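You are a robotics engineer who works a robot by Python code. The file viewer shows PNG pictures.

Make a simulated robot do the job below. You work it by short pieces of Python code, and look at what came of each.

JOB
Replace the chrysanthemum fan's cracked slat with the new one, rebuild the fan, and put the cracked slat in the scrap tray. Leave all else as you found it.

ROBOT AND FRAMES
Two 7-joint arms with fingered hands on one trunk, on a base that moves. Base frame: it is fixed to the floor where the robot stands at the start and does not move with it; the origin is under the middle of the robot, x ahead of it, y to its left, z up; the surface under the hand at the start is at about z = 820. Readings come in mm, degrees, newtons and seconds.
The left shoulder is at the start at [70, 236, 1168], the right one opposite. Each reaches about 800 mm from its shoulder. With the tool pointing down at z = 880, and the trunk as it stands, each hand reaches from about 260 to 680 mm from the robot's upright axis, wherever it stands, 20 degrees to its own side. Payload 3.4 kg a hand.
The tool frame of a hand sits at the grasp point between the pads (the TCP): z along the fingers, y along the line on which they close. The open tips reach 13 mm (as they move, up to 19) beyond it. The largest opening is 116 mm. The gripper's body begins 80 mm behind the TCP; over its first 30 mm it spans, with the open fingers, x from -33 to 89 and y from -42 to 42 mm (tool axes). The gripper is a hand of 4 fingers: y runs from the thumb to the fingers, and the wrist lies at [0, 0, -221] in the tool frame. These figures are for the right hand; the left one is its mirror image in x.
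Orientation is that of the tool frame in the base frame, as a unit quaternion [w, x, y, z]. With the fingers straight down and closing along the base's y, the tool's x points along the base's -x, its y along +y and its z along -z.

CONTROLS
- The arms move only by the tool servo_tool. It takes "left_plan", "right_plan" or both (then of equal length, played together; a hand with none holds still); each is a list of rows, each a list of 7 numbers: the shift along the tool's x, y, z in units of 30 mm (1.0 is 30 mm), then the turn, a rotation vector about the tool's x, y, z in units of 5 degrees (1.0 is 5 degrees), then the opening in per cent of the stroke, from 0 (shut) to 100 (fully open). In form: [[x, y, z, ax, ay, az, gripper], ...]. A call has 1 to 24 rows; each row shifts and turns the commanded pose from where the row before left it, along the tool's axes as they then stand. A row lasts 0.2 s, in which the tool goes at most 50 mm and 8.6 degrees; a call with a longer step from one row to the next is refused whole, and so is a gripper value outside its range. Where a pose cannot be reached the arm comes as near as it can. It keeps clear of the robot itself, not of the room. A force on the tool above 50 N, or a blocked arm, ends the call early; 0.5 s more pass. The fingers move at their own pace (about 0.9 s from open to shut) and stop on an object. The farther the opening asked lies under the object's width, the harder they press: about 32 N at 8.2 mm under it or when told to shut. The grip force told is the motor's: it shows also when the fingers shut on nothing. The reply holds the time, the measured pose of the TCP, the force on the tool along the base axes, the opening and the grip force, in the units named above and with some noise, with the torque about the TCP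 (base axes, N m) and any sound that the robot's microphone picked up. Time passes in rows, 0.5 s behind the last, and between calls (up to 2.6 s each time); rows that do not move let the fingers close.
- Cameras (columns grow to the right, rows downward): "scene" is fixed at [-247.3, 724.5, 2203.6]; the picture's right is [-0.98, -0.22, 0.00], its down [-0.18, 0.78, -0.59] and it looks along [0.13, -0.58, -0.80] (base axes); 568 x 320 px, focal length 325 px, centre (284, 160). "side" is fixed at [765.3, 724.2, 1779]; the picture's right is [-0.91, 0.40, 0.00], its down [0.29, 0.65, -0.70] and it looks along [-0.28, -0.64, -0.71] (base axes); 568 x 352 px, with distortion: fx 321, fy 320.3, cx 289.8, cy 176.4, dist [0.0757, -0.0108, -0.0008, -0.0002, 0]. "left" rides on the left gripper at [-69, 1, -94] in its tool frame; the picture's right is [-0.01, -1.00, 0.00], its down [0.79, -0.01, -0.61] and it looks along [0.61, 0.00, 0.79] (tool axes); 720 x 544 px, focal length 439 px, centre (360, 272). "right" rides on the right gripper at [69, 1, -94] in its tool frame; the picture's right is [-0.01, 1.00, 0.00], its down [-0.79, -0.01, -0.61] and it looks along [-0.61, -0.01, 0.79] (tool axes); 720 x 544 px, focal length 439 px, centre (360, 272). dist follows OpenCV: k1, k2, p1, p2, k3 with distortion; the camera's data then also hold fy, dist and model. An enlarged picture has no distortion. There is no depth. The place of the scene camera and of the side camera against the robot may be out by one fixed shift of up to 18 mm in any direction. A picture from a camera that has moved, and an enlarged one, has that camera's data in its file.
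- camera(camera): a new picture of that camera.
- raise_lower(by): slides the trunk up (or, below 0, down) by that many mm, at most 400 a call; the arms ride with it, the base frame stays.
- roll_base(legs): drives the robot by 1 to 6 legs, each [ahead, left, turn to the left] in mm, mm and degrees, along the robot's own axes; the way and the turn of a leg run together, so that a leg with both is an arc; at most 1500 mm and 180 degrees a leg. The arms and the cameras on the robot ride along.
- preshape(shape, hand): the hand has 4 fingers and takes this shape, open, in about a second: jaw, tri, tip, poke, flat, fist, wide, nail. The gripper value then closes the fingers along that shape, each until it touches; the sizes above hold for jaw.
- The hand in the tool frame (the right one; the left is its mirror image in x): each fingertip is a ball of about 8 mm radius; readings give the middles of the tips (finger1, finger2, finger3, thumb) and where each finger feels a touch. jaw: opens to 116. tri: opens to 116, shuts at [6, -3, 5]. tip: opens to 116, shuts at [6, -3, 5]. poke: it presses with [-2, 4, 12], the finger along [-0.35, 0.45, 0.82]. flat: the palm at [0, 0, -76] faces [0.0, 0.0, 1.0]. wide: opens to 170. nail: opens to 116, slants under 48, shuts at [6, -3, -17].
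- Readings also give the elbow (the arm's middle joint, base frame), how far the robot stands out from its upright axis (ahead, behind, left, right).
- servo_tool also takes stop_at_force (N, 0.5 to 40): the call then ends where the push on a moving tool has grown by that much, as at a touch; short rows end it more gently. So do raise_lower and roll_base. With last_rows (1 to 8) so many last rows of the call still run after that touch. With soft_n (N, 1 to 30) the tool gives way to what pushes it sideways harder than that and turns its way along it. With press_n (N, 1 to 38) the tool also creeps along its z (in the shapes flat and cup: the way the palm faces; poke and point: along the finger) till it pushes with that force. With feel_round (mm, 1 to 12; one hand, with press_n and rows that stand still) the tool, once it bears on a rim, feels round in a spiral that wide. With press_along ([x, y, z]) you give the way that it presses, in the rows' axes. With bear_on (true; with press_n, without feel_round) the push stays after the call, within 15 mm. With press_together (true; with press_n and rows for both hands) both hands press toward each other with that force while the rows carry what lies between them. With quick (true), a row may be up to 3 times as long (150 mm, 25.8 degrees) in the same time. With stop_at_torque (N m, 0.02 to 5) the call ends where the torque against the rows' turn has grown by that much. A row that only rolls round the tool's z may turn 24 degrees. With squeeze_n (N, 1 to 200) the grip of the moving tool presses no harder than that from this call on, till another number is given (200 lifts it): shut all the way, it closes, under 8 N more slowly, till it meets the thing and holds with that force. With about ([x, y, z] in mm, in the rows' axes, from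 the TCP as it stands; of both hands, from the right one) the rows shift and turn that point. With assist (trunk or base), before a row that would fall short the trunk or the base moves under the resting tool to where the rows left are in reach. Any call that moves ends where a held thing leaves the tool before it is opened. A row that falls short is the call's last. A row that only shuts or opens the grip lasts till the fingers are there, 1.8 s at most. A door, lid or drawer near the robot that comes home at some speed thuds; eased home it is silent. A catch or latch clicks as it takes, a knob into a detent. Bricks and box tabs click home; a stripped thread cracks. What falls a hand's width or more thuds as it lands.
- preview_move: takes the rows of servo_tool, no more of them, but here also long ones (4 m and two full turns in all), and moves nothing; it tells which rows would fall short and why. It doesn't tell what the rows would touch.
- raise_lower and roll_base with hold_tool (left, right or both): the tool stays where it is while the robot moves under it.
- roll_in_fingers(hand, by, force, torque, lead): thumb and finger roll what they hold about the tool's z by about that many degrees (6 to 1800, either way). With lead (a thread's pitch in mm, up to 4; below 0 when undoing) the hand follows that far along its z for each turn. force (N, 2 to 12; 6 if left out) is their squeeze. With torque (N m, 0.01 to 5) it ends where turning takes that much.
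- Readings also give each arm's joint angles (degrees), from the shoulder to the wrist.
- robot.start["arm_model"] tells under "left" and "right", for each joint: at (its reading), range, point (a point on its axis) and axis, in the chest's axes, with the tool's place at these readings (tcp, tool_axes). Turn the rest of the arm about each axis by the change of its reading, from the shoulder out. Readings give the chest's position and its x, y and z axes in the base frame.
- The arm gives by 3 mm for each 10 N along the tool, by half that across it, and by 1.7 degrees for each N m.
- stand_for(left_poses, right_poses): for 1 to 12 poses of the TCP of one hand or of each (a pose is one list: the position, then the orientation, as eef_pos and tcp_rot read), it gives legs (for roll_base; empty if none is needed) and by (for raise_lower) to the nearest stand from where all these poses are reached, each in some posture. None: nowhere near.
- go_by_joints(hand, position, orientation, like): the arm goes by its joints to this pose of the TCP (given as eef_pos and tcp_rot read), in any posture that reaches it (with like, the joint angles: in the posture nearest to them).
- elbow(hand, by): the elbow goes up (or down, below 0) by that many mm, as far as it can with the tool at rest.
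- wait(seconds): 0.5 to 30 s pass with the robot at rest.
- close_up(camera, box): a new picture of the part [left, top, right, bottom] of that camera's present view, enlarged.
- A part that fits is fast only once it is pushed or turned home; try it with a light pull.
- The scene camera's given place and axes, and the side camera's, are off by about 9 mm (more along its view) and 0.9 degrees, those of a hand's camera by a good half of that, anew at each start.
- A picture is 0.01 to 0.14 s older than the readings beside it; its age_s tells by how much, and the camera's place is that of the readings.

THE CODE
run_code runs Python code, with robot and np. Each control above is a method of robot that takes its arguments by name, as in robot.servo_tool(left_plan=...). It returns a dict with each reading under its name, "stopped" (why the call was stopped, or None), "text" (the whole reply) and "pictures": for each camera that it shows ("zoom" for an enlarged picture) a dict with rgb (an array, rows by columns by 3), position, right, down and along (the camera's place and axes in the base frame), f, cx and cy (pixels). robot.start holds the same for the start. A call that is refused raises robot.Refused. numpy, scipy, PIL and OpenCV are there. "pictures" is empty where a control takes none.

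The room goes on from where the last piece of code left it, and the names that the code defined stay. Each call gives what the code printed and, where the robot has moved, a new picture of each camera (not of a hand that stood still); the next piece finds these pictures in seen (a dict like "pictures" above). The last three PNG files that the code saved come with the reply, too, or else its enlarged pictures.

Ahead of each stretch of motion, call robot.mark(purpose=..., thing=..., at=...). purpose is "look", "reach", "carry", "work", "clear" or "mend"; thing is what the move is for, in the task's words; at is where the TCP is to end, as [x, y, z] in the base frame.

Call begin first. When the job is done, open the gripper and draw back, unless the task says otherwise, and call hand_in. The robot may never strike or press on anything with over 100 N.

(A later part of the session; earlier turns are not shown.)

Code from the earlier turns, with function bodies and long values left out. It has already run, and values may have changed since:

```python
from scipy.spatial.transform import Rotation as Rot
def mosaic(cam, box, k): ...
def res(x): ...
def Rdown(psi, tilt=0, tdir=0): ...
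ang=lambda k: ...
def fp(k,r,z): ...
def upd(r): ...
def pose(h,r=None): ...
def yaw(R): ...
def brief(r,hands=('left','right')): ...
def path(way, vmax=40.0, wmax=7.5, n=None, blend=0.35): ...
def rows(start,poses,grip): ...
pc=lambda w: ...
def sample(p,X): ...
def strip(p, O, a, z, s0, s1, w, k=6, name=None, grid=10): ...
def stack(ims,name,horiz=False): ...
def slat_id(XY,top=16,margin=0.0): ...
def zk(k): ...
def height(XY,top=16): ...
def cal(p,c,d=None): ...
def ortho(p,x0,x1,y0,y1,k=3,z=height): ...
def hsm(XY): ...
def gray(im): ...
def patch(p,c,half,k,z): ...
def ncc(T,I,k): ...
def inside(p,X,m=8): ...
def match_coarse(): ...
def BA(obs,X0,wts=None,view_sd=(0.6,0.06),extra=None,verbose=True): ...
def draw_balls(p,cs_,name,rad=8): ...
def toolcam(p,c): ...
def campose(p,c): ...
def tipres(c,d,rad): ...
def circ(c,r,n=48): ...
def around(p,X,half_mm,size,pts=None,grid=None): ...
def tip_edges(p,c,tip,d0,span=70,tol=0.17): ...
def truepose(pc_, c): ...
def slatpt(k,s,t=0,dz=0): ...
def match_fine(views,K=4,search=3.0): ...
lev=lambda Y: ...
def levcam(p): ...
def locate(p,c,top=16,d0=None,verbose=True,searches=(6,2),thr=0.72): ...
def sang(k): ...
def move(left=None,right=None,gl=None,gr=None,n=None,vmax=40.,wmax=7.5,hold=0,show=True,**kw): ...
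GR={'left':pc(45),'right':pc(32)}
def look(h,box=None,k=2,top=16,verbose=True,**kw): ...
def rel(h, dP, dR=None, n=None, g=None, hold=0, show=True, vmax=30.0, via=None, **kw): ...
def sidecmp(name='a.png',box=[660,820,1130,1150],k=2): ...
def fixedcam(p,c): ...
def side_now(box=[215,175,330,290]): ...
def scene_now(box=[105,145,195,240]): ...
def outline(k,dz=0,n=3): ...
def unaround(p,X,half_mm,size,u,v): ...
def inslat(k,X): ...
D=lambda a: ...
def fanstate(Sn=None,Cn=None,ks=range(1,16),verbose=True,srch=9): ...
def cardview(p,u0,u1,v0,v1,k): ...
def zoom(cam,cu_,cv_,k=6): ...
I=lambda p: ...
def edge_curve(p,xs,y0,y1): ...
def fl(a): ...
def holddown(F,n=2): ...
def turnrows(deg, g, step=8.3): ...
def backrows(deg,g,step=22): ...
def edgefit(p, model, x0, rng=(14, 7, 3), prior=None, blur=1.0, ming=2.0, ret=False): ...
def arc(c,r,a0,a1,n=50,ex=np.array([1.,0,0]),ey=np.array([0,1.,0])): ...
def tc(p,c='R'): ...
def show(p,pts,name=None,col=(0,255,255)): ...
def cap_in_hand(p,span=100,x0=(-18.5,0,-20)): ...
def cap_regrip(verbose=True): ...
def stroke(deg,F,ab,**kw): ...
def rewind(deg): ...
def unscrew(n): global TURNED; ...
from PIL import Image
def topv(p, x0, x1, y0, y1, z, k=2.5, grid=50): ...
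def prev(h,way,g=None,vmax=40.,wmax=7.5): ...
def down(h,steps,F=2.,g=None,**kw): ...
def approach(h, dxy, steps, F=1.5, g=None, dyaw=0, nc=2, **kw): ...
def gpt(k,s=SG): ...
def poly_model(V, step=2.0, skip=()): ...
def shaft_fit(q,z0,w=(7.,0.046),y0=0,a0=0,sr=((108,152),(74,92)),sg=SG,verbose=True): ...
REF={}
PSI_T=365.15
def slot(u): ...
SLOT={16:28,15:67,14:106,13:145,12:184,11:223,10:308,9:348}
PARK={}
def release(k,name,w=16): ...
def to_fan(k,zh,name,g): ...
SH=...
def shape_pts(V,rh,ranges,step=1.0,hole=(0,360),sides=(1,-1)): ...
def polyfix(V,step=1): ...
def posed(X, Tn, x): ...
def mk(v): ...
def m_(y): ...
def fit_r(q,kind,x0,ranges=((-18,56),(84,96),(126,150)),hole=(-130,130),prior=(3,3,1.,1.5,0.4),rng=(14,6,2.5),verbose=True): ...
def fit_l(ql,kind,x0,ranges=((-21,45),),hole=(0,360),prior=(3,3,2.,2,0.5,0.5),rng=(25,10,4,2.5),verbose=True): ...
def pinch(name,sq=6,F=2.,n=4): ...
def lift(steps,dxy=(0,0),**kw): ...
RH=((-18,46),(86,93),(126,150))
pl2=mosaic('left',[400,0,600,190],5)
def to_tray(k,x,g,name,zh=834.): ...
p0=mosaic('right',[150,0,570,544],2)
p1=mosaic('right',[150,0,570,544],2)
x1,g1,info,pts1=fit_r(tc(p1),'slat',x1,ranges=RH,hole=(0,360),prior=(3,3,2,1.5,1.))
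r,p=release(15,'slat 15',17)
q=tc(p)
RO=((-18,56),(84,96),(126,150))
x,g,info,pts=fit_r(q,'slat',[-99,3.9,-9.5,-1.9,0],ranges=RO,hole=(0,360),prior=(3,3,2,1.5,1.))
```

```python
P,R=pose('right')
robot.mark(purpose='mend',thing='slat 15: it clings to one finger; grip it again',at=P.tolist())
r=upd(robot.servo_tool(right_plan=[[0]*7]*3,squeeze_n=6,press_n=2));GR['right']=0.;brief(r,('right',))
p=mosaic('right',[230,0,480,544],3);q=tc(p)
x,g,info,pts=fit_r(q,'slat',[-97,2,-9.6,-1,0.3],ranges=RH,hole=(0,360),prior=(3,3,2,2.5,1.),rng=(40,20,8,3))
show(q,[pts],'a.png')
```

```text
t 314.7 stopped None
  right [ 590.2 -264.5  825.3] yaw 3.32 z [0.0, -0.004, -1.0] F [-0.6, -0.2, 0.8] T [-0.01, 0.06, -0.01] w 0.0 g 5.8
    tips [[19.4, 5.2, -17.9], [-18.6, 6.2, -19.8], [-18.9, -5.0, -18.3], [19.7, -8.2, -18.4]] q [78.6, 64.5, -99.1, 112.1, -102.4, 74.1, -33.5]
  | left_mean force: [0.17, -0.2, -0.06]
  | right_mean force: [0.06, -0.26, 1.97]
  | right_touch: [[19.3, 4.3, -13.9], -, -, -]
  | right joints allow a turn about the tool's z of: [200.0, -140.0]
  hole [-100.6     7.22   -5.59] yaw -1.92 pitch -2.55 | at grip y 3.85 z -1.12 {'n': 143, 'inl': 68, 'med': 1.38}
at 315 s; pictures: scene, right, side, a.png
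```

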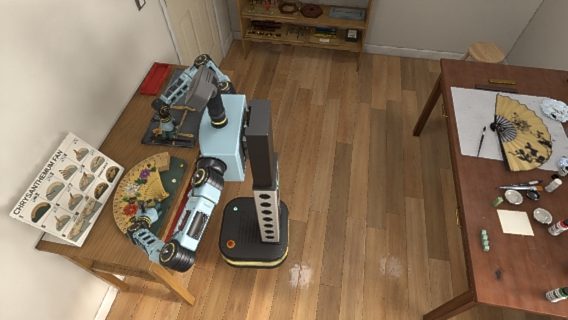

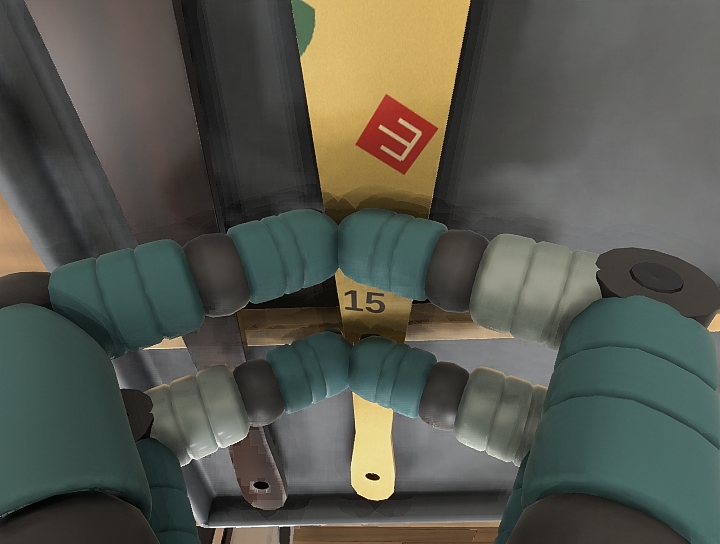

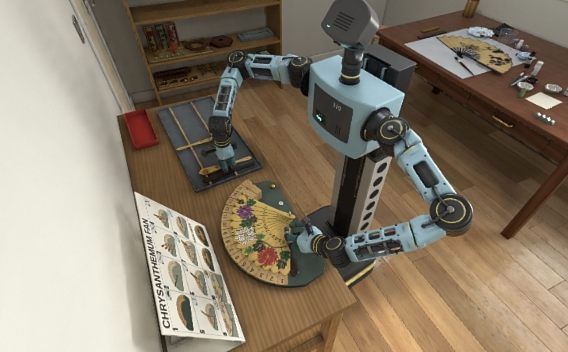

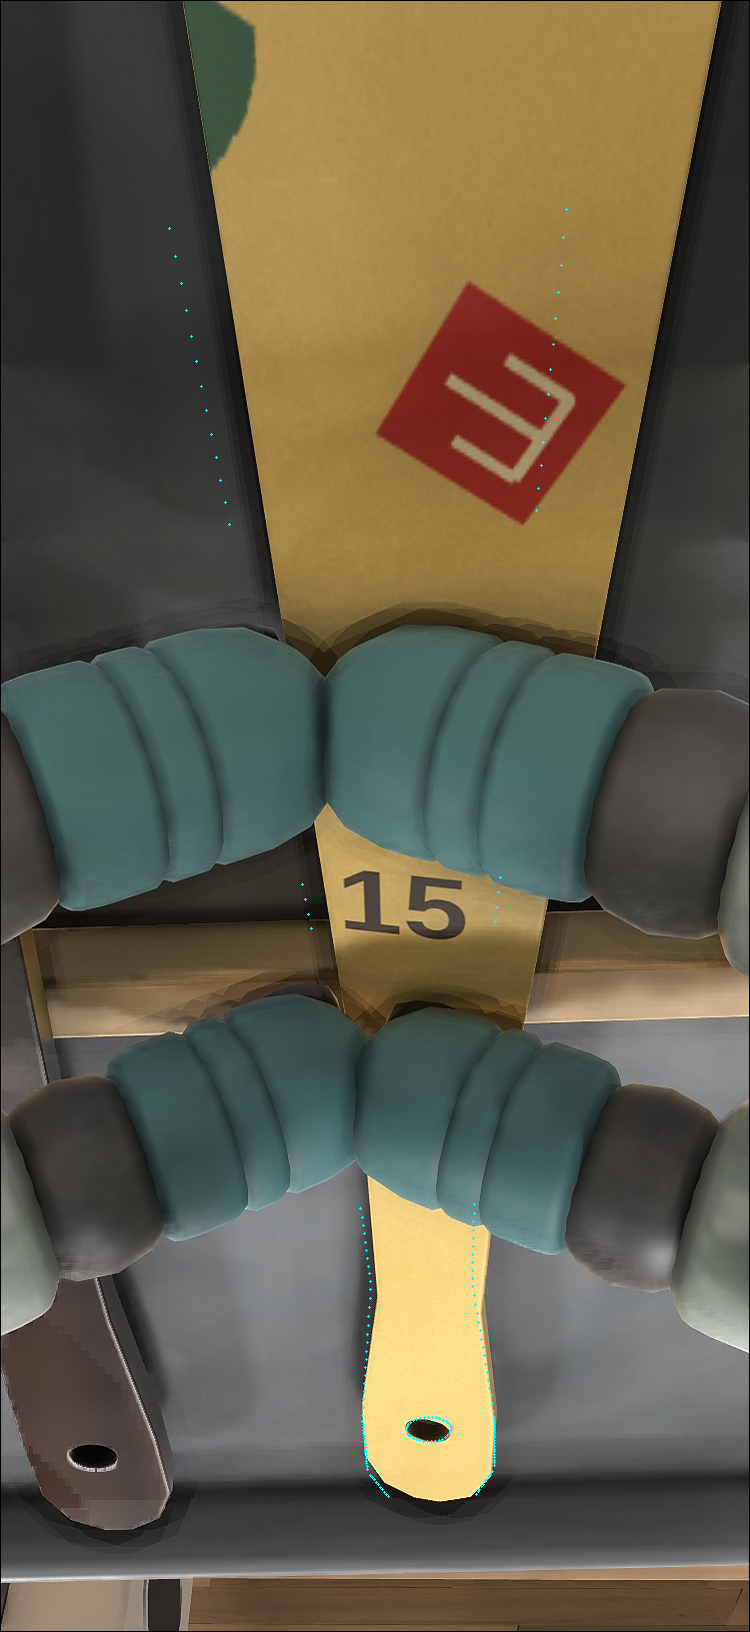

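```python
def fit_any(q,kind='slat',ranges=RH,hole=(0,360),z=-10.,hx=-97.,ys=(-8,-4,0,4,8),yaws=(-4,-2,0,2,4,6),prior=(4,4,2,3,1.)):
    best=None
    for y_ in ys:
        for a_ in yaws:
            o=fit_r(q,kind,[hx,y_-(-hx)*np.sin(np.radians(a_))*0,z,a_,0],ranges=ranges,hole=hole,prior=prior,rng=(30,12,5,2.5),verbose=False)
            if best is None or o[2]['inl']>best[2]['inl']: best=o
    return fit_r(q,kind,best[0],ranges=ranges,hole=hole,prior=prior,rng=(5,2.5))
x,g,info,pts=fit_any(q,ys=(4,7),yaws=(-1,0.5,2))
P,R=pose('right');a1=PSI_T+x[3]
S=slot(90)+29*D(PSI_T)[:2]+g[1]*D(PSI_T+90)[:2]
robot.mark(purpose='mend',thing='slat 15: set it down with the fingers between the rails',at=[S[0],S[1],823.])
r=move(right=[(P+[2,-1,6],R),(np.r_[S-[2,-1],P[2]+6],Rdown(a1)),(np.r_[S,P[2]+2.5],Rdown(a1))],vmax=12)
r=approach('right',[0,0],[1,1,0.8,0.8,0.8,0.8,0.7,0.7,0.7,0.7],F=2.5);brief(r,('right',))
p=mosaic('right',[200,0,520,544],2.5);q=tc(p)
x,g,info,pts=fit_r(q,'slat',x,ranges=RH,hole=(0,360),prior=(3,3,2,2.5,1.),rng=(30,12,5,2.5))
show(q,[pts],'a.png')
```

```text
hole [-96.76   7.04  -7.59] yaw 0.01 pitch 1.98 | at grip y 7.05 z -10.94 {'n': 169, 'inl': 100, 'med': 0.69}
t 316.1 stopped None
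  right [ 621.3 -278.3  827.7] yaw 5.50 z [-0.0, 0.006, -1.0] F [-0.2, 0.4, 0.0] T [0.04, 0.01, 0.0] w 0.0 g 6.1
    tips [[19.4, 5.2, -17.9], [-19.1, 7.8, -18.7], [-19.1, -4.7, -17.3], [19.7, -8.2, -18.4]] q [78.9, 63.2, -97.8, 105.0, -99.5, 74.0, -42.0]
  | right joints allow a turn about the tool's z of: [210.0, -130.0]
t 318.0 stopped stopped in row 7 (right hand): the force on the tool changed by as much as was asked; the commanded pose now lies on the row's line, as far along as the tool got
  right [ 620.1 -278.6  825.3] yaw 5.50 z [-0.002, 0.004, -1.0] F [0.1, -0.2, 1.3] T [-0.01, 0.07, -0.02] w 0.0 g 5.9
    tips [[19.4, 5.2, -17.9], [-19.2, 5.8, -18.2], [-18.4, -5.1, -17.6], [19.7, -8.2, -18.4]] q [78.5, 63.1, -97.9, 104.7, -99.8, 73.7, -41.9]
  | right joints allow a turn about the tool's z of: [210.0, -130.0]
  | stopped in row 7 (right hand): the force on the tool changed by as much as was asked; the commanded pose now lies on the row's line, as far along as the tool got
  hole [-100.07    8.56   -7.6 ] yaw -0.44 pitch 1.31 | at grip y 7.79 z -9.88 {'n': 165, 'inl': 91, 'med': 0.53}
at 318 s; pictures: scene, right, side, a.png
```

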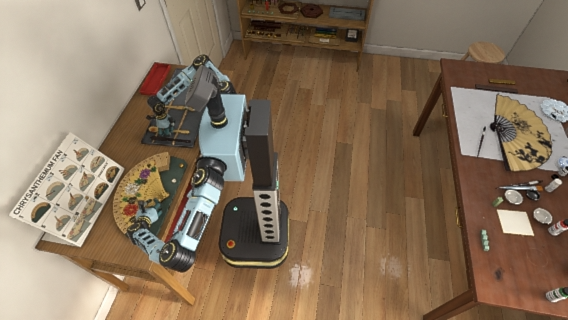

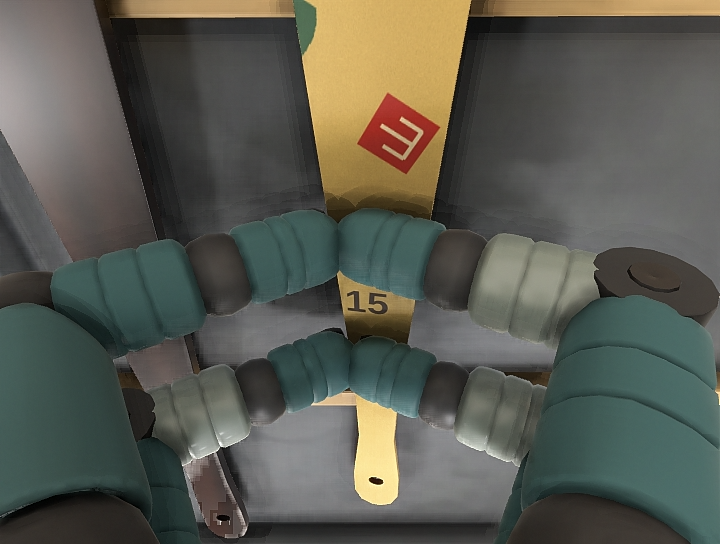

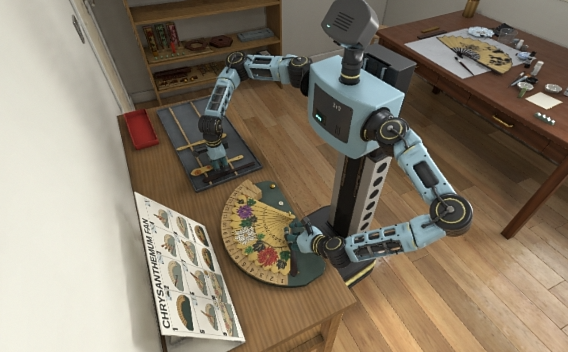

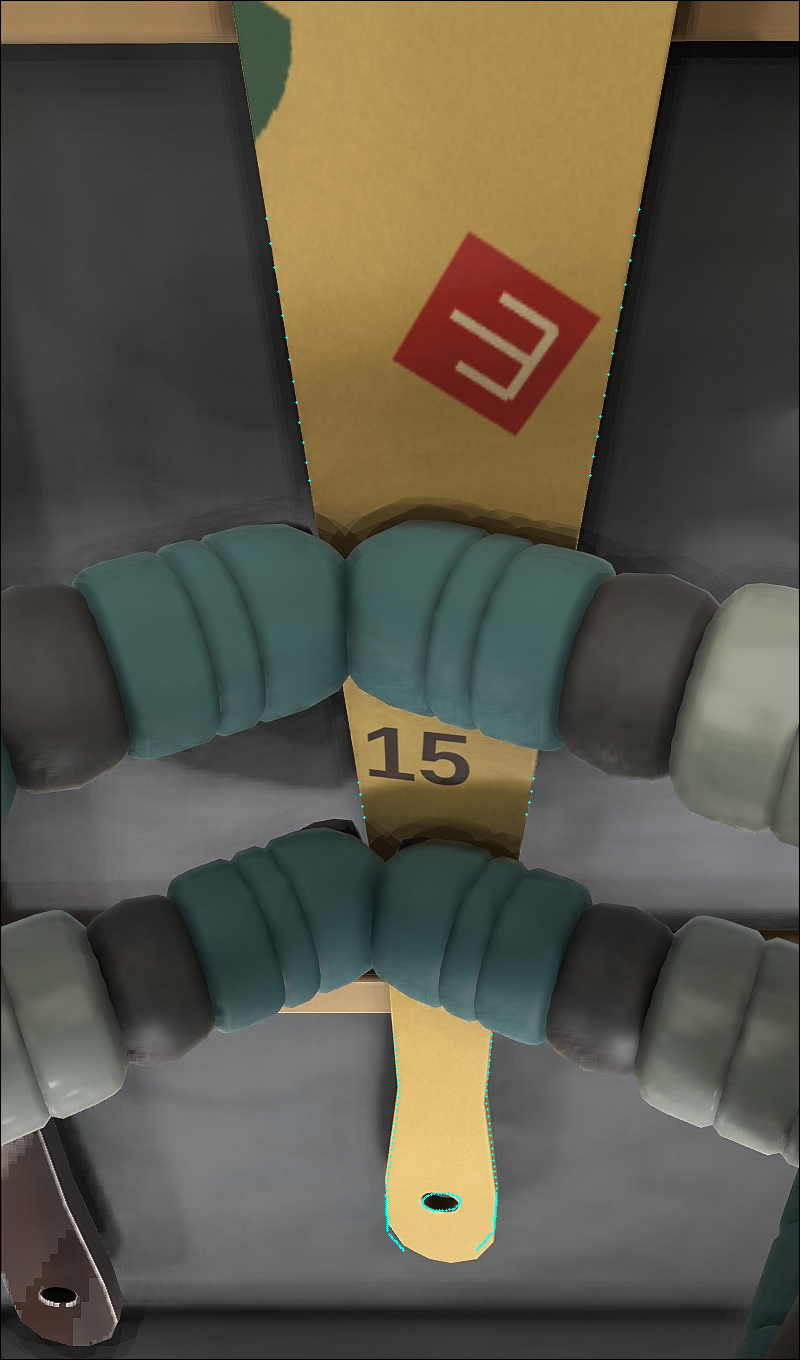

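```python
def fit_r(q,kind,x0,ranges=((-18,56),(84,96),(126,150)),hole=(-130,130),prior=(3,3,1.,1.5,0.4),rng=(14,6,2.5),verbose=True,roll=4.):
    S_=SH[kind];X,Tn=shape_pts(S_['V'],S_['rh'],ranges,hole=hole)
    mod=lambda x:posed(X,Tn,x);x0=np.r_[x0,0][:6]
    x,info=edgefit(q,mod,x0,rng=rng,prior=np.r_[prior,roll])
    g=posed(np.array([[-x[0],0,0]]),np.zeros((1,3)),x)[0][0]
    if verbose: print('  hole',x[:3],'yaw %.2f pitch %.2f roll %.1f'%tuple(x[3:]),'| at grip y %.2f z %.2f'%(g[1],g[2]),info)
    return x,g,info,mod(x)[0]
RH2=((-20,38),(86,93),(126,155))
x,g,info,pts=fit_r(q,'slat',np.r_[x[:5],-8],ranges=RH2,hole=(0,360),prior=(3,3,2,2.5,1.),rng=(12,5,2.5))
r=upd(robot.servo_tool(right_plan=[[0]*7]*4,press_n=4));brief(r,('right',))
p=mosaic('right',[200,0,520,544],2.5);q=tc(p)
x,g,info,pts=fit_r(q,'slat',x,ranges=RH2,hole=(0,360),prior=(3,3,2,2.5,1.),rng=(30,12,5,2.5))
show(q,[pts],'a.png')
```

```text
hole [-97.61   8.31  -8.9 ] yaw -0.57 pitch 1.47 roll -11.3 | at grip y 7.35 z -11.40 {'n': 184, 'inl': 184, 'med': 0.21}
t 318.9 stopped None
  right [ 620.3 -277.8  824.3] yaw 5.50 z [-0.002, 0.004, -1.0] F [0.8, 0.5, 4.4] T [0.0, 0.13, -0.01] w 0.0 g 4.3
    tips [[19.4, 5.2, -17.9], [-18.3, 7.2, -19.9], [-18.4, -5.1, -17.6], [19.1, -7.5, -17.7]] q [78.4, 63.0, -97.9, 104.6, -99.8, 73.6, -41.9]
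  | left_mean force: [-0.04, -0.14, -0.29]
  | right_mean force: [0.54, 0.31, 1.93]
  | right joints allow a turn about the tool's z of: [210.0, -130.0]
  hole [-97.55   8.48 -10.06] yaw -0.60 pitch 0.85 roll -11.3 | at grip y 7.45 z -11.50 {'n': 184, 'inl': 183, 'med': 0.21}
at 319 s; pictures: scene, side, a.png
```

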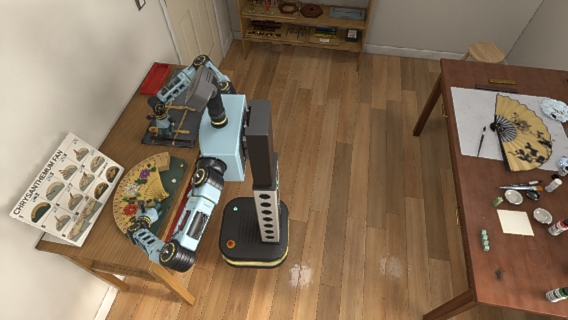

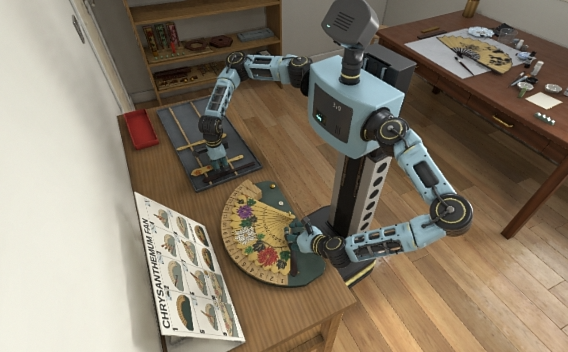

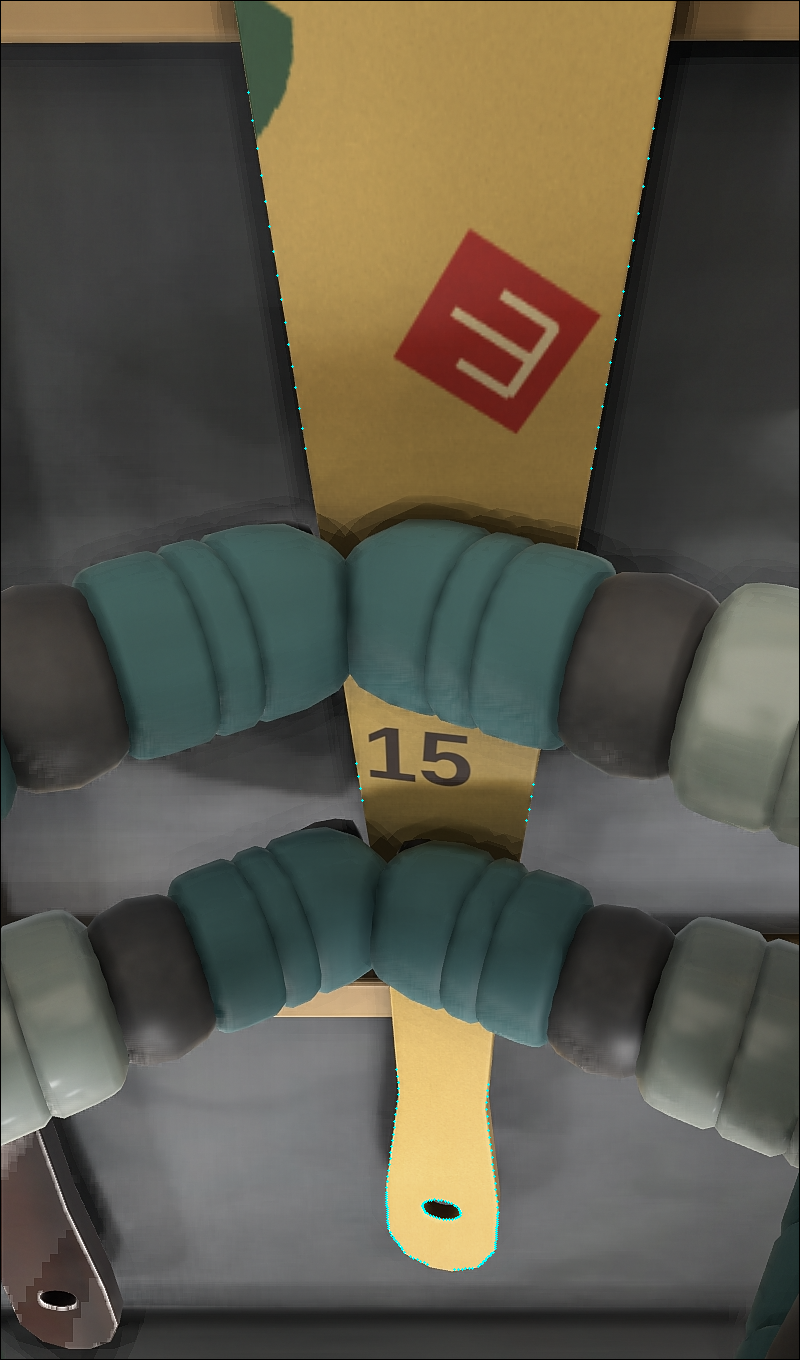

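```python
robot.mark(purpose='mend',thing='slat 15: open while pressing it on the rails',at=pose('right')[0].tolist())
r=upd(robot.servo_tool(right_plan=[[0]*6+[pc(7)]]*4,press_n=5));GR['right']=pc(7);brief(r,('right',))
p=mosaic('right',[200,0,520,544],2.5);q=tc(p)
def fit_any(q,x0,kind='slat',ranges=RH2,hole=(0,360),ys=(0,),yaws=(0,),rolls=(0,),prior=(3,3,2,3,1.)):
    best=None
    for y_ in ys:
        for a_ in yaws:
            for ro in rolls:
                o=fit_r(q,kind,np.array(x0)+[0,y_,0,a_,0,ro],ranges=ranges,hole=hole,prior=prior,rng=(30,12,5,2.5),verbose=False,roll=8)
                if best is None or o[2]['inl']>best[2]['inl']: best=o
                if o[2]['inl']>0.93*o[2]['n'] and o[2]['n']>120: break
            else: continue
            break
        else: continue
        break
    return fit_r(q,kind,best[0],ranges=ranges,hole=hole,prior=prior,rng=(5,2.5),roll=8)
x,g,info,pts=fit_any(q,x,ys=(0,3,6,-3),yaws=(0,2,-2),rolls=(0,8))
show(q,[pts],'a.png')
```

```text
t 320.8 stopped None
  right [ 619.4 -277.5  824.1] yaw 5.27 z [-0.004, 0.002, -1.0] F [-1.6, 1.4, 7.8] T [-0.05, 0.2, -0.1] w 7.5 g 0.0
    tips [[18.8, 13.3, -17.3], [-18.8, 9.8, -19.2], [-19.3, -10.4, -16.5], [19.2, -11.9, -16.9]] q [78.4, 62.7, -97.8, 104.4, -99.7, 73.8, -41.9]
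  | left_mean force: [-0.14, 0.39, 0.04]
  | right_mean force: [-1.36, 1.31, 5.13]
  | right_touch: [[21.1, 16.5, -11.2], [-21.2, 7.2, -12.1], -, -]
  | right joints allow a turn about the tool's z of: [210.0, -130.0]
  hole [-96.8    5.38  -9.19] yaw 4.98 pitch 0.98 roll -11.3 | at grip y 13.78 z -10.84 {'n': 180, 'inl': 180, 'med': 0.34}
at 321 s; pictures: scene, right, side, a.png
```

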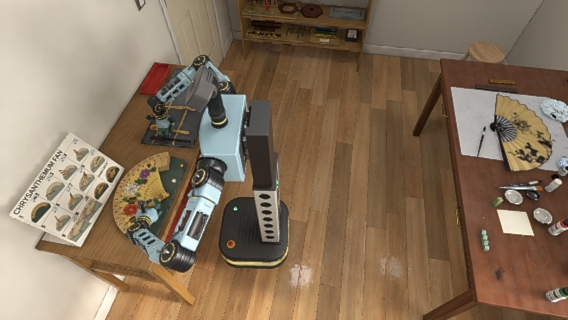

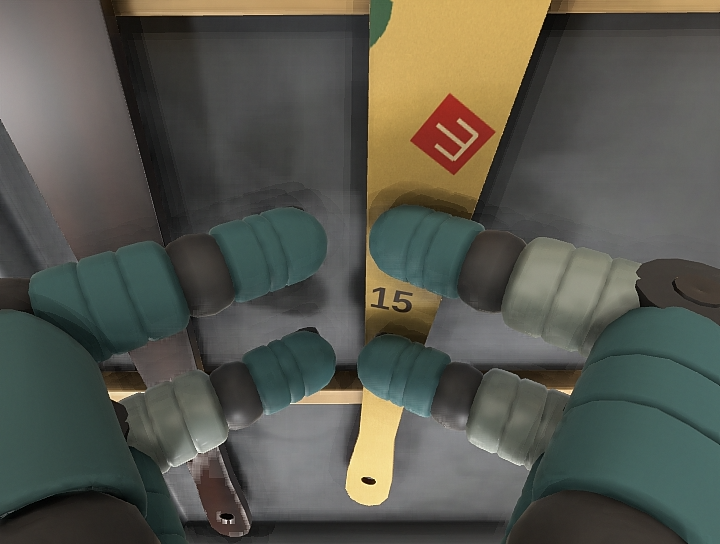

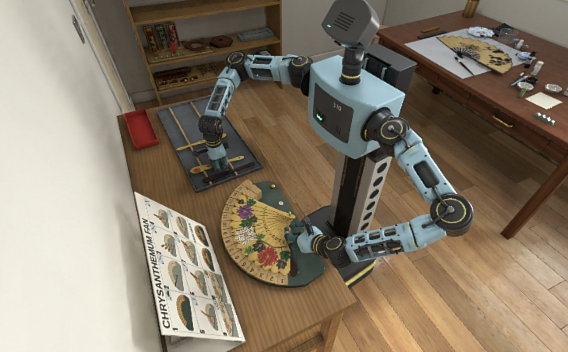

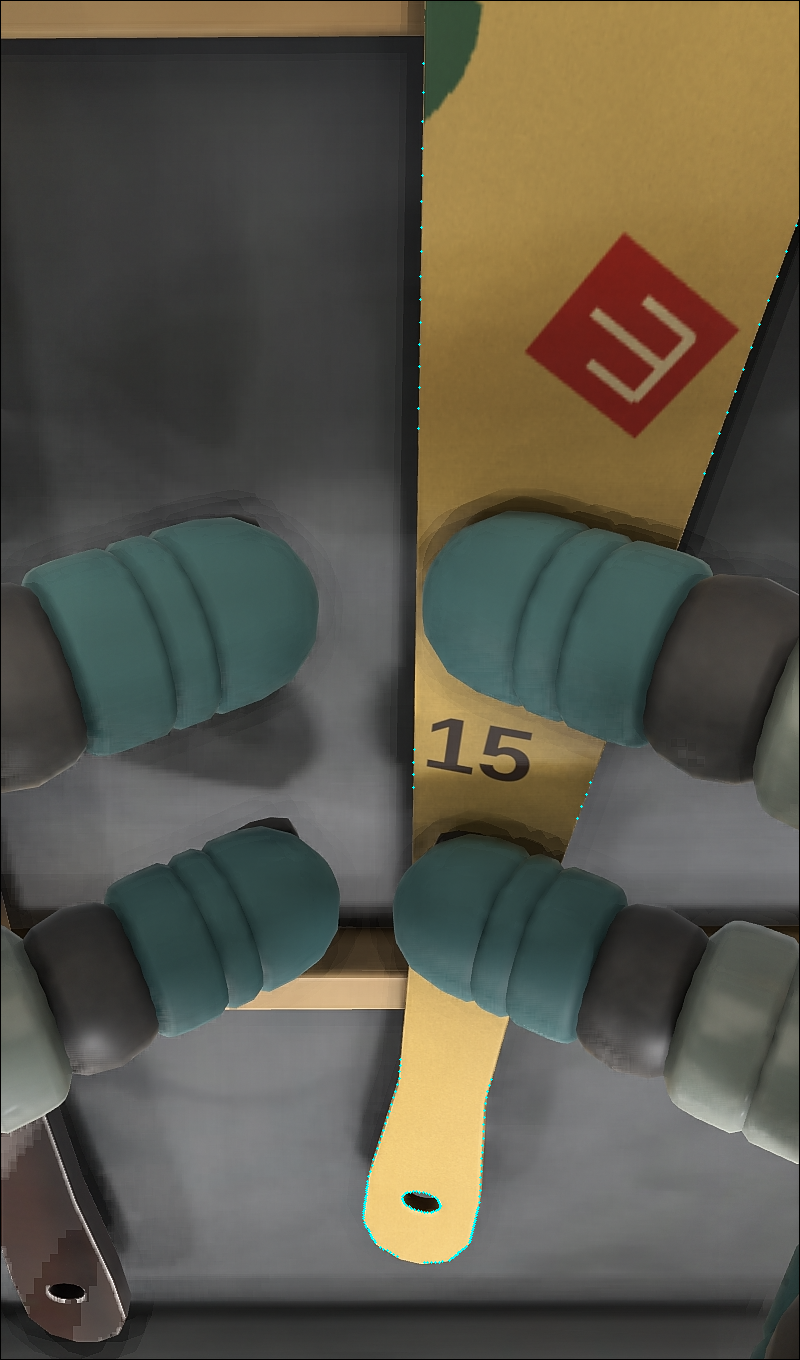

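```python
za=zoom('right',385,345,6);zb=zoom('right',400,225,6);zc=zoom('right',310,345,6);zd=zoom('right',295,225,6)
g_=lambda z:Image.fromarray((255*(np.asarray(z['rgb'])/255.)**0.6).astype(np.uint8))
top=np.hstack([np.asarray(g_(zd)),np.asarray(g_(zb))]);bot=np.hstack([np.asarray(g_(zc)),np.asarray(g_(za))])
Image.fromarray(np.vstack([top,bot])).save('a.png')
stack([I(zoom('side',215,165,6)).resize((1136,704),Image.BICUBIC),I(zoom('scene',168,125,6)).resize((1136,640),Image.BICUBIC)],'b.png')
```

```text
at 321 s; pictures: a.png, b.png
```

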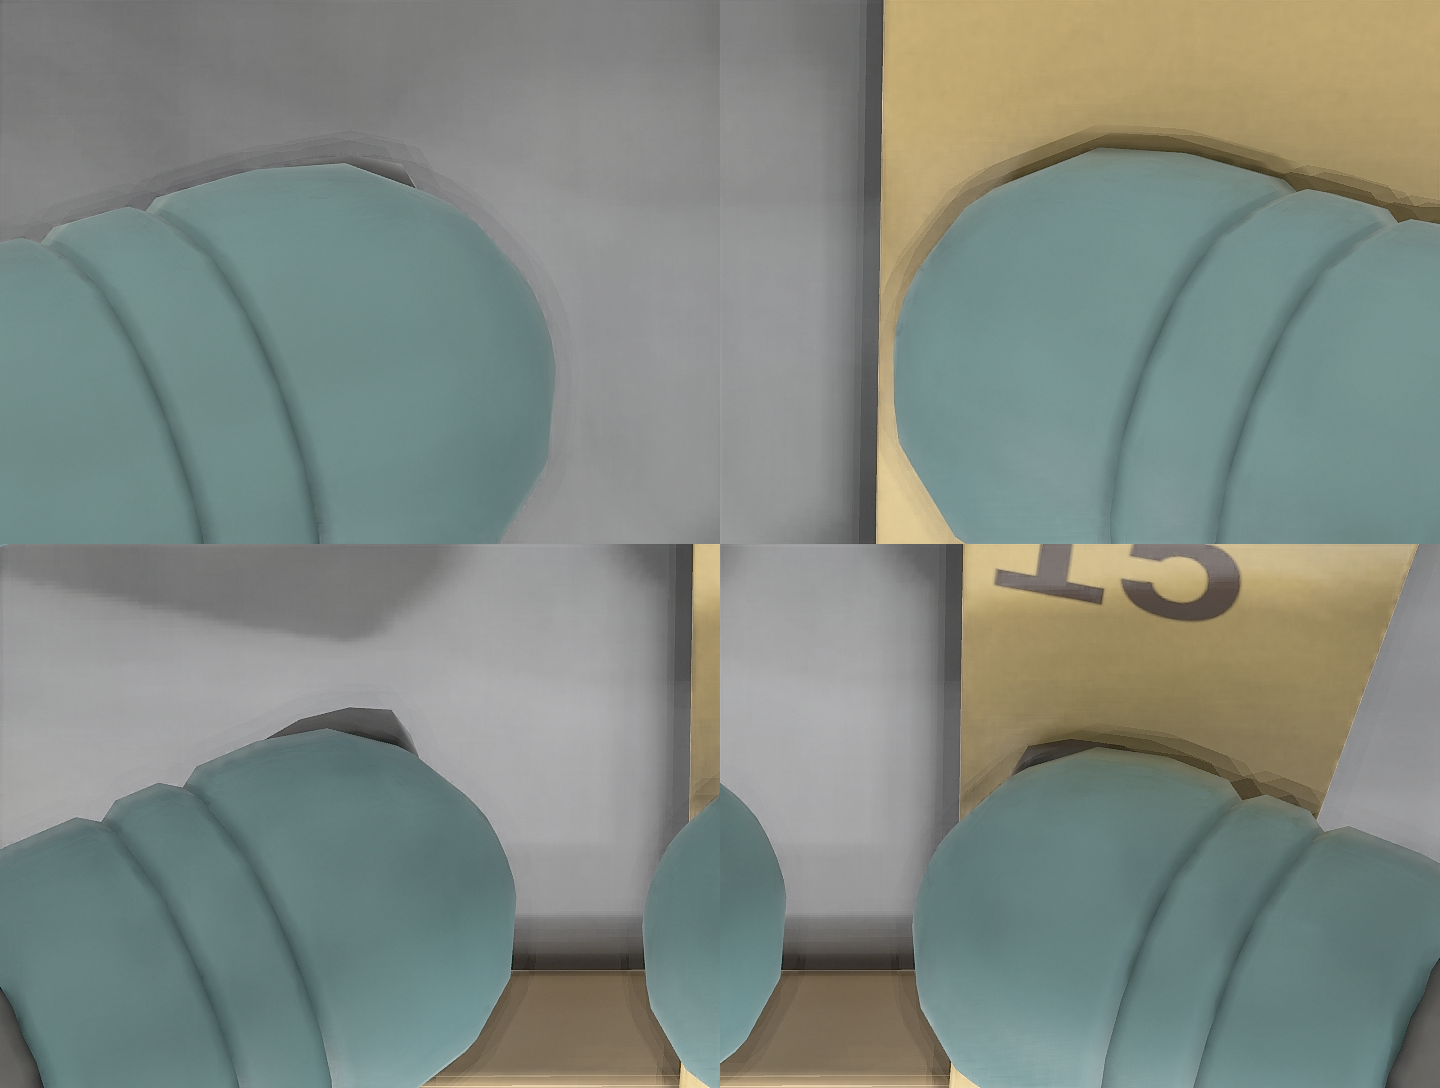

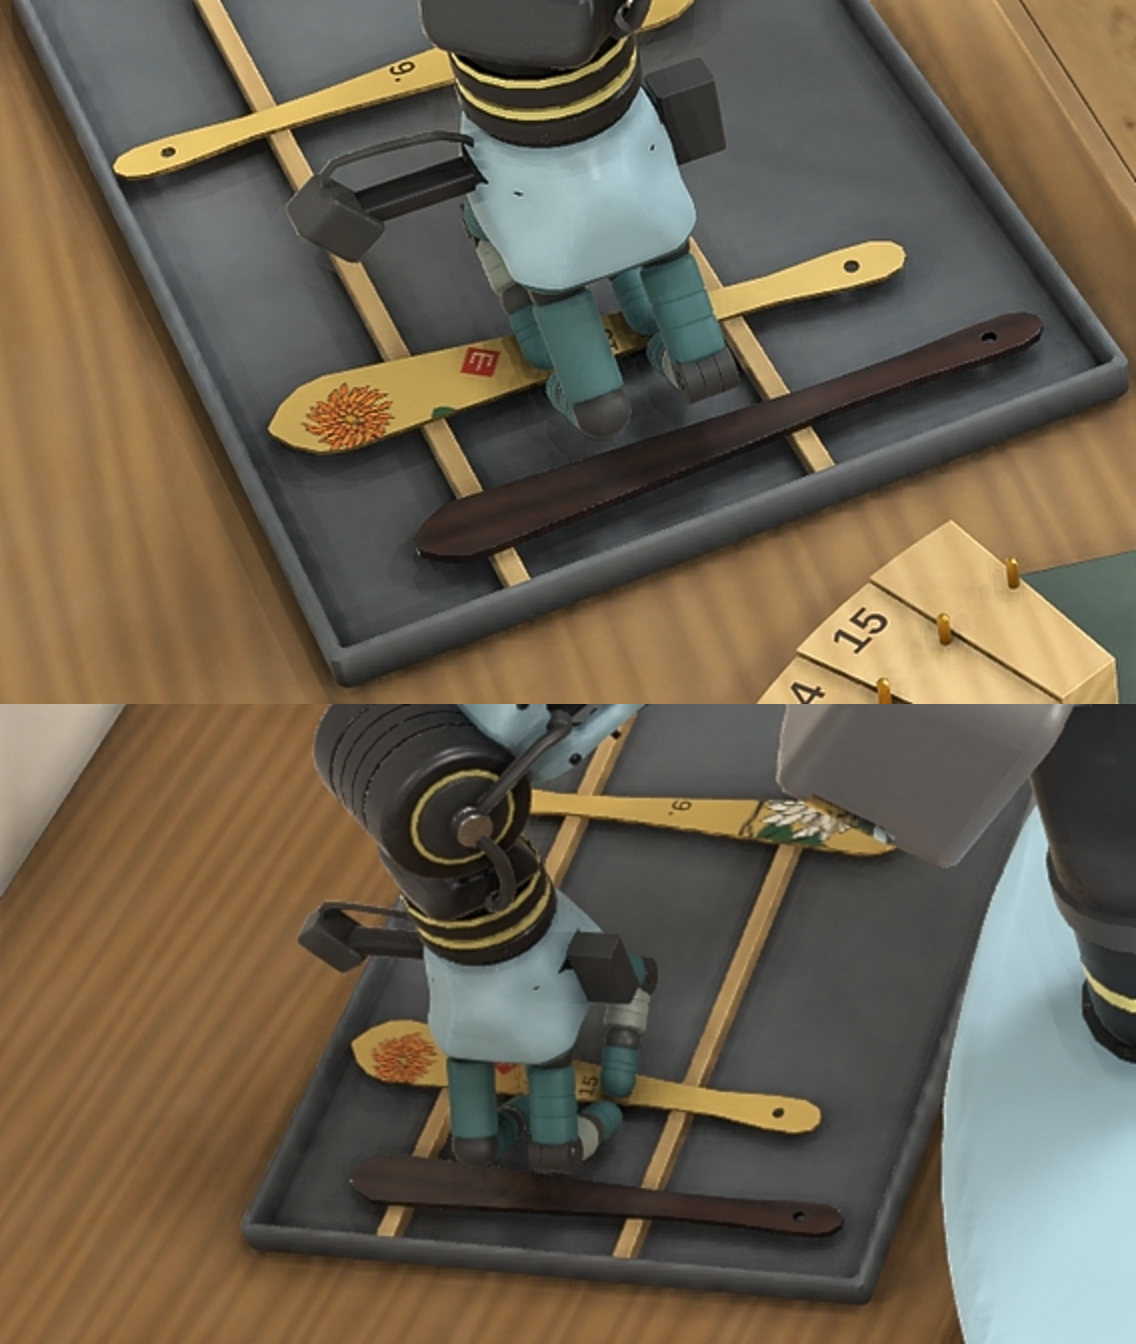

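```python
def depth(x,r):
    T=np.array(r['right_fingertips']);Rm=Rot.from_euler('ZYX',x[3:6],degrees=True).as_matrix();L=(T-x[:3])@Rm
    V=SH['slat']['V'];w=np.interp(L[:,0],V[:,0],V[:,1])
    print('  tips in slat frame (s,t,z):',np.round(L,1).tolist(),'depth',np.round(w-np.abs(L[:,1]),1))
    return L
def slat_world(x):
    P,R=pose('right');Rm=R@Rot.from_euler('ZYX',x[3:6],degrees=True).as_matrix()
    print('  world: hole',P+R@x[:3],'dir %.1f'%yaw(Rm),'tilt',np.degrees(np.arcsin(Rm[2,:2])))
depth(x,r);slat_world(x)
P,R=pose('right')
robot.mark(purpose='mend',thing='slat 15: press it flat and turn the caught finger out',at=P.tolist())
dn=R.T@np.array([0,0,-1.])
r=upd(robot.servo_tool(right_plan=[[0,0,0,11.3/5/4,1.5/5/4,0,pc(7)]]*4+[[0]*6+[pc(7)]]*4,about=[-19,5,-9],press_n=12,press_along=fl(dn)));brief(r,('right',))
p=mosaic('right',[200,0,520,544],2.5);q=tc(p)
x,g,info,pts=fit_any(q,x,ys=(0,3,-3),yaws=(0,2,-2),rolls=(0,8))
depth(x,r);slat_world(x)
show(q,[pts],'a.png')
```

```text
tips in slat frame (s,t,z): [[116.0, -0.9, -6.4], [78.2, -0.6, -9.0], [75.9, -20.8, -10.3], [114.2, -25.6, -11.0]] depth [  9.9   7.4 -13.  -14.9]
  world: hole [ 523.55 -291.77  833.65] dir 0.3 tilt [ 0.75 11.19]
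t 323.1 stopped None
  right [ 619.7 -275.5  825.7] yaw 5.21 z [-0.003, 0.197, -0.98] F [0.0, 0.7, 11.9] T [-0.07, 0.55, -0.02] w 7.0 g 0.1
    tips [[18.7, 11.9, -16.4], [-18.8, 9.8, -19.2], [-19.3, -10.4, -16.5], [19.2, -11.9, -16.9]] q [75.5, 68.4, -95.2, 103.8, -91.4, 65.2, -51.1]
  | left_mean force: [0.0, -0.16, 0.0]
  | right_mean force: [-0.59, -0.19, 12.64]
  | right_touch: [[22.2, 16.0, -10.8], [-22.0, 6.9, -11.0], -, -]
  | right joints allow a turn about the tool's z of: [220.0, -120.0]
  hole [-97.4    5.74 -10.68] yaw 4.22 pitch 0.18 roll -13.2 | at grip y 12.91 z -10.99 {'n': 182, 'inl': 182, 'med': 0.26}
  tips in slat frame (s,t,z): [[116.3, -1.1, -5.8], [78.7, 0.2, -8.4], [76.7, -20.0, -10.4], [115.0, -24.2, -11.7]] depth [  9.7   7.9 -12.1 -13.4]
  world: hole [ 523.28 -292.06  833.57] dir 1.0 tilt [0.21 1.82]
at 323 s; pictures: scene, right, side, a.png
```

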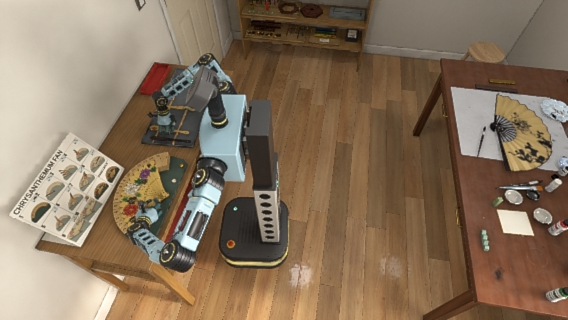

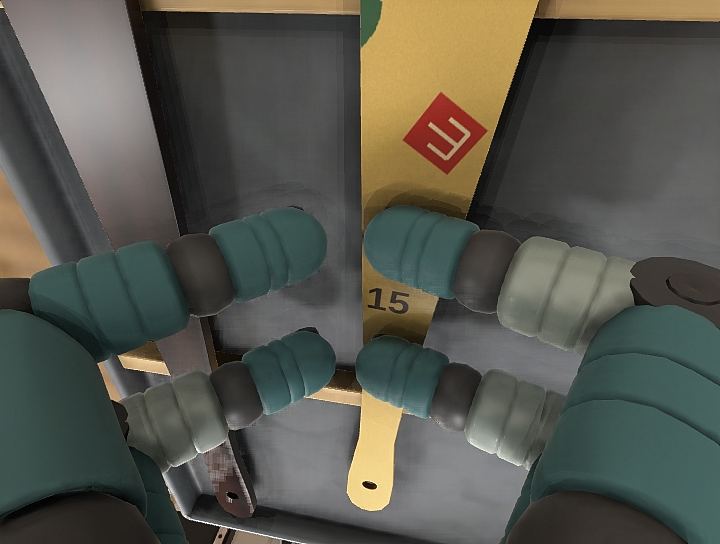

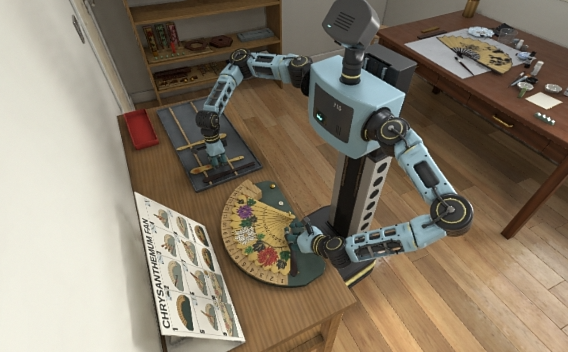

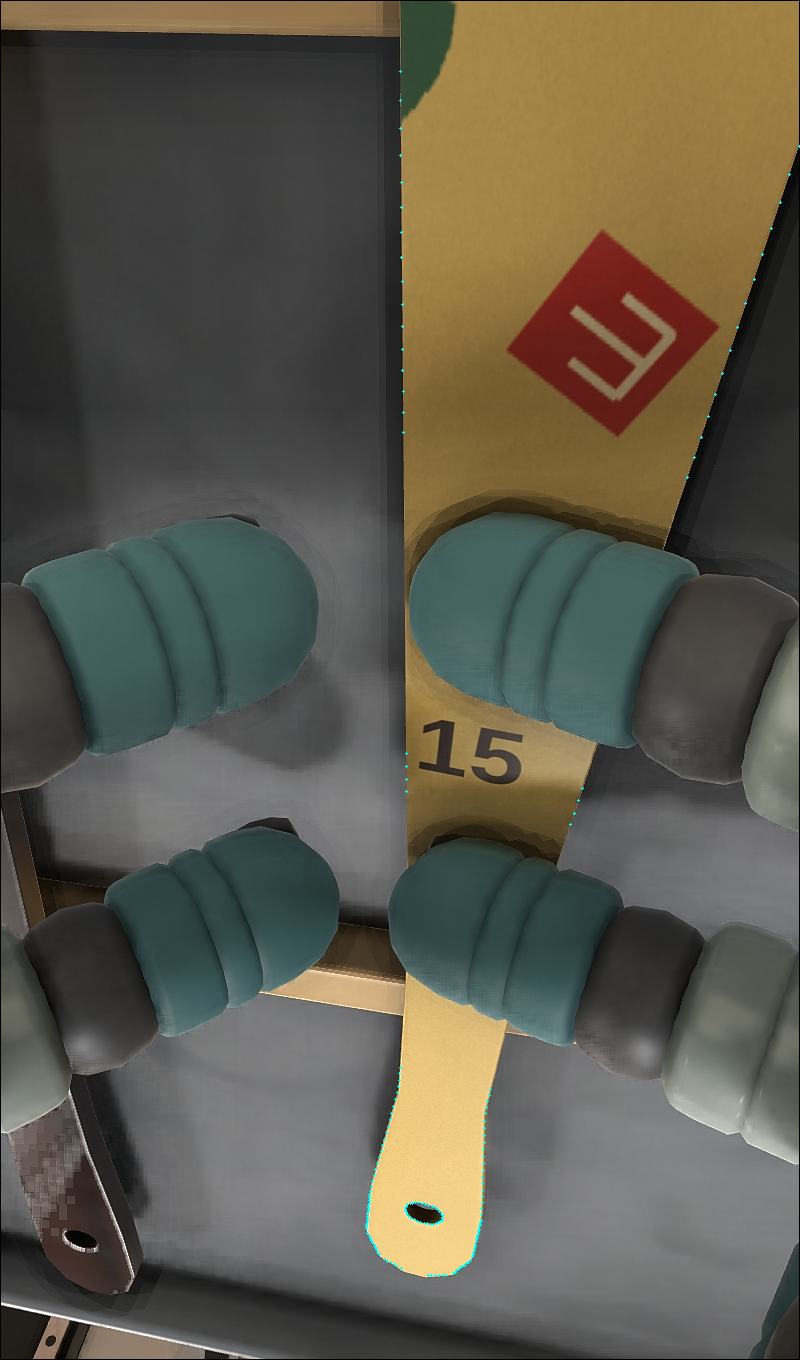

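```python
P,R=pose('right');dn=R.T@np.array([0,0,-1.])
r=upd(robot.servo_tool(right_plan=[[0,0,0,1.5/5/3,-3.2/5/3,0,pc(7)]]*3+[[0]*6+[pc(7)]]*3,about=[-48,8,-9],press_n=14,press_along=fl(dn)));brief(r,('right',))
def turn_pressed(deg,ab,F,g,step=2.5,hold=3):
    P,R=pose('right');dn=R.T@np.array([0,0,-1.]);n=int(np.ceil(abs(deg)/step))
    r=upd(robot.servo_tool(right_plan=[fl(np.r_[0,0,0,dn*deg/n/5,g])]*n+[[0]*6+[g]]*hold,about=fl(ab),press_n=F,press_along=fl(dn)));GR['right']=g;brief(r,('right',));return r
if r['right_wrist_torque'][1]<0.4:
    r=turn_pressed(14,[-6,10,-10],14,pc(7))
p=mosaic('right',[200,0,520,544],2.5);q=tc(p)
x,g,info,pts=fit_any(q,x,ys=(0,5,10,15),yaws=(0,-3,-6,-10),rolls=(0,))
depth(x,r);slat_world(x)
show(q,[pts],'a.png')
```

```text
t 324.5 stopped None
  right [ 619.1 -274.9  825.6] yaw 5.83 z [-0.05, 0.216, -0.975] F [-0.3, 0.5, 14.9] T [-0.15, 0.33, -0.12] w 7.3 g 0.1
    tips [[19.6, 12.5, -18.6], [-18.8, 9.8, -19.2], [-19.3, -10.4, -16.5], [19.2, -11.9, -16.9]] q [75.2, 67.2, -94.6, 100.8, -87.5, 66.8, -54.4]
  | left_mean force: [-0.14, -0.01, -0.26]
  | right_mean force: [-1.31, -0.52, 14.7]
  | right_touch: [[21.3, 14.8, -12.3], [-14.8, 6.6, -11.2], -, -]
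  | right joints allow a turn about the tool's z of: [220.0, -110.0]
t 327.0 stopped None
  right [ 621.9 -275.2  827.9] yaw -7.70 z [-0.01, 0.226, -0.974] F [-0.7, 0.3, 14.2] T [-0.13, 0.42, 0.15] w 7.3 g 0.1
    tips [[19.2, 11.2, -18.2], [-19.1, 11.8, -18.3], [-19.3, -10.4, -16.5], [19.2, -11.9, -16.9]] q [74.5, 68.8, -94.0, 102.6, -89.3, 64.5, -40.2]
  | left_mean force: [0.21, 0.18, 0.08]
  | right_mean force: [-1.19, 1.05, 14.5]
  | right_touch: [[15.5, 13.8, -11.1], [-15.6, 11.4, -9.8], -, -]
  | right joints allow a turn about the tool's z of: [210.0, -130.0]
  hole [-66.55  21.95 -27.59] yaw -7.11 pitch 2.39 roll 33.7 | at grip y 13.72 z -30.36 {'n': 91, 'inl': 54, 'med': 0.9}
  tips in slat frame (s,t,z): [[86.0, 7.2, 10.8], [47.9, 2.8, 11.7], [50.4, -14.5, 25.5], [88.8, -11.1, 24.7]] depth [ 1.4  3.6 -8.  -2.3]
  world: hole [ 553.23 -293.7   852.65] dir -1.3 tilt [  1.55 -46.73]
at 327 s; pictures: scene, right, side, a.png
```

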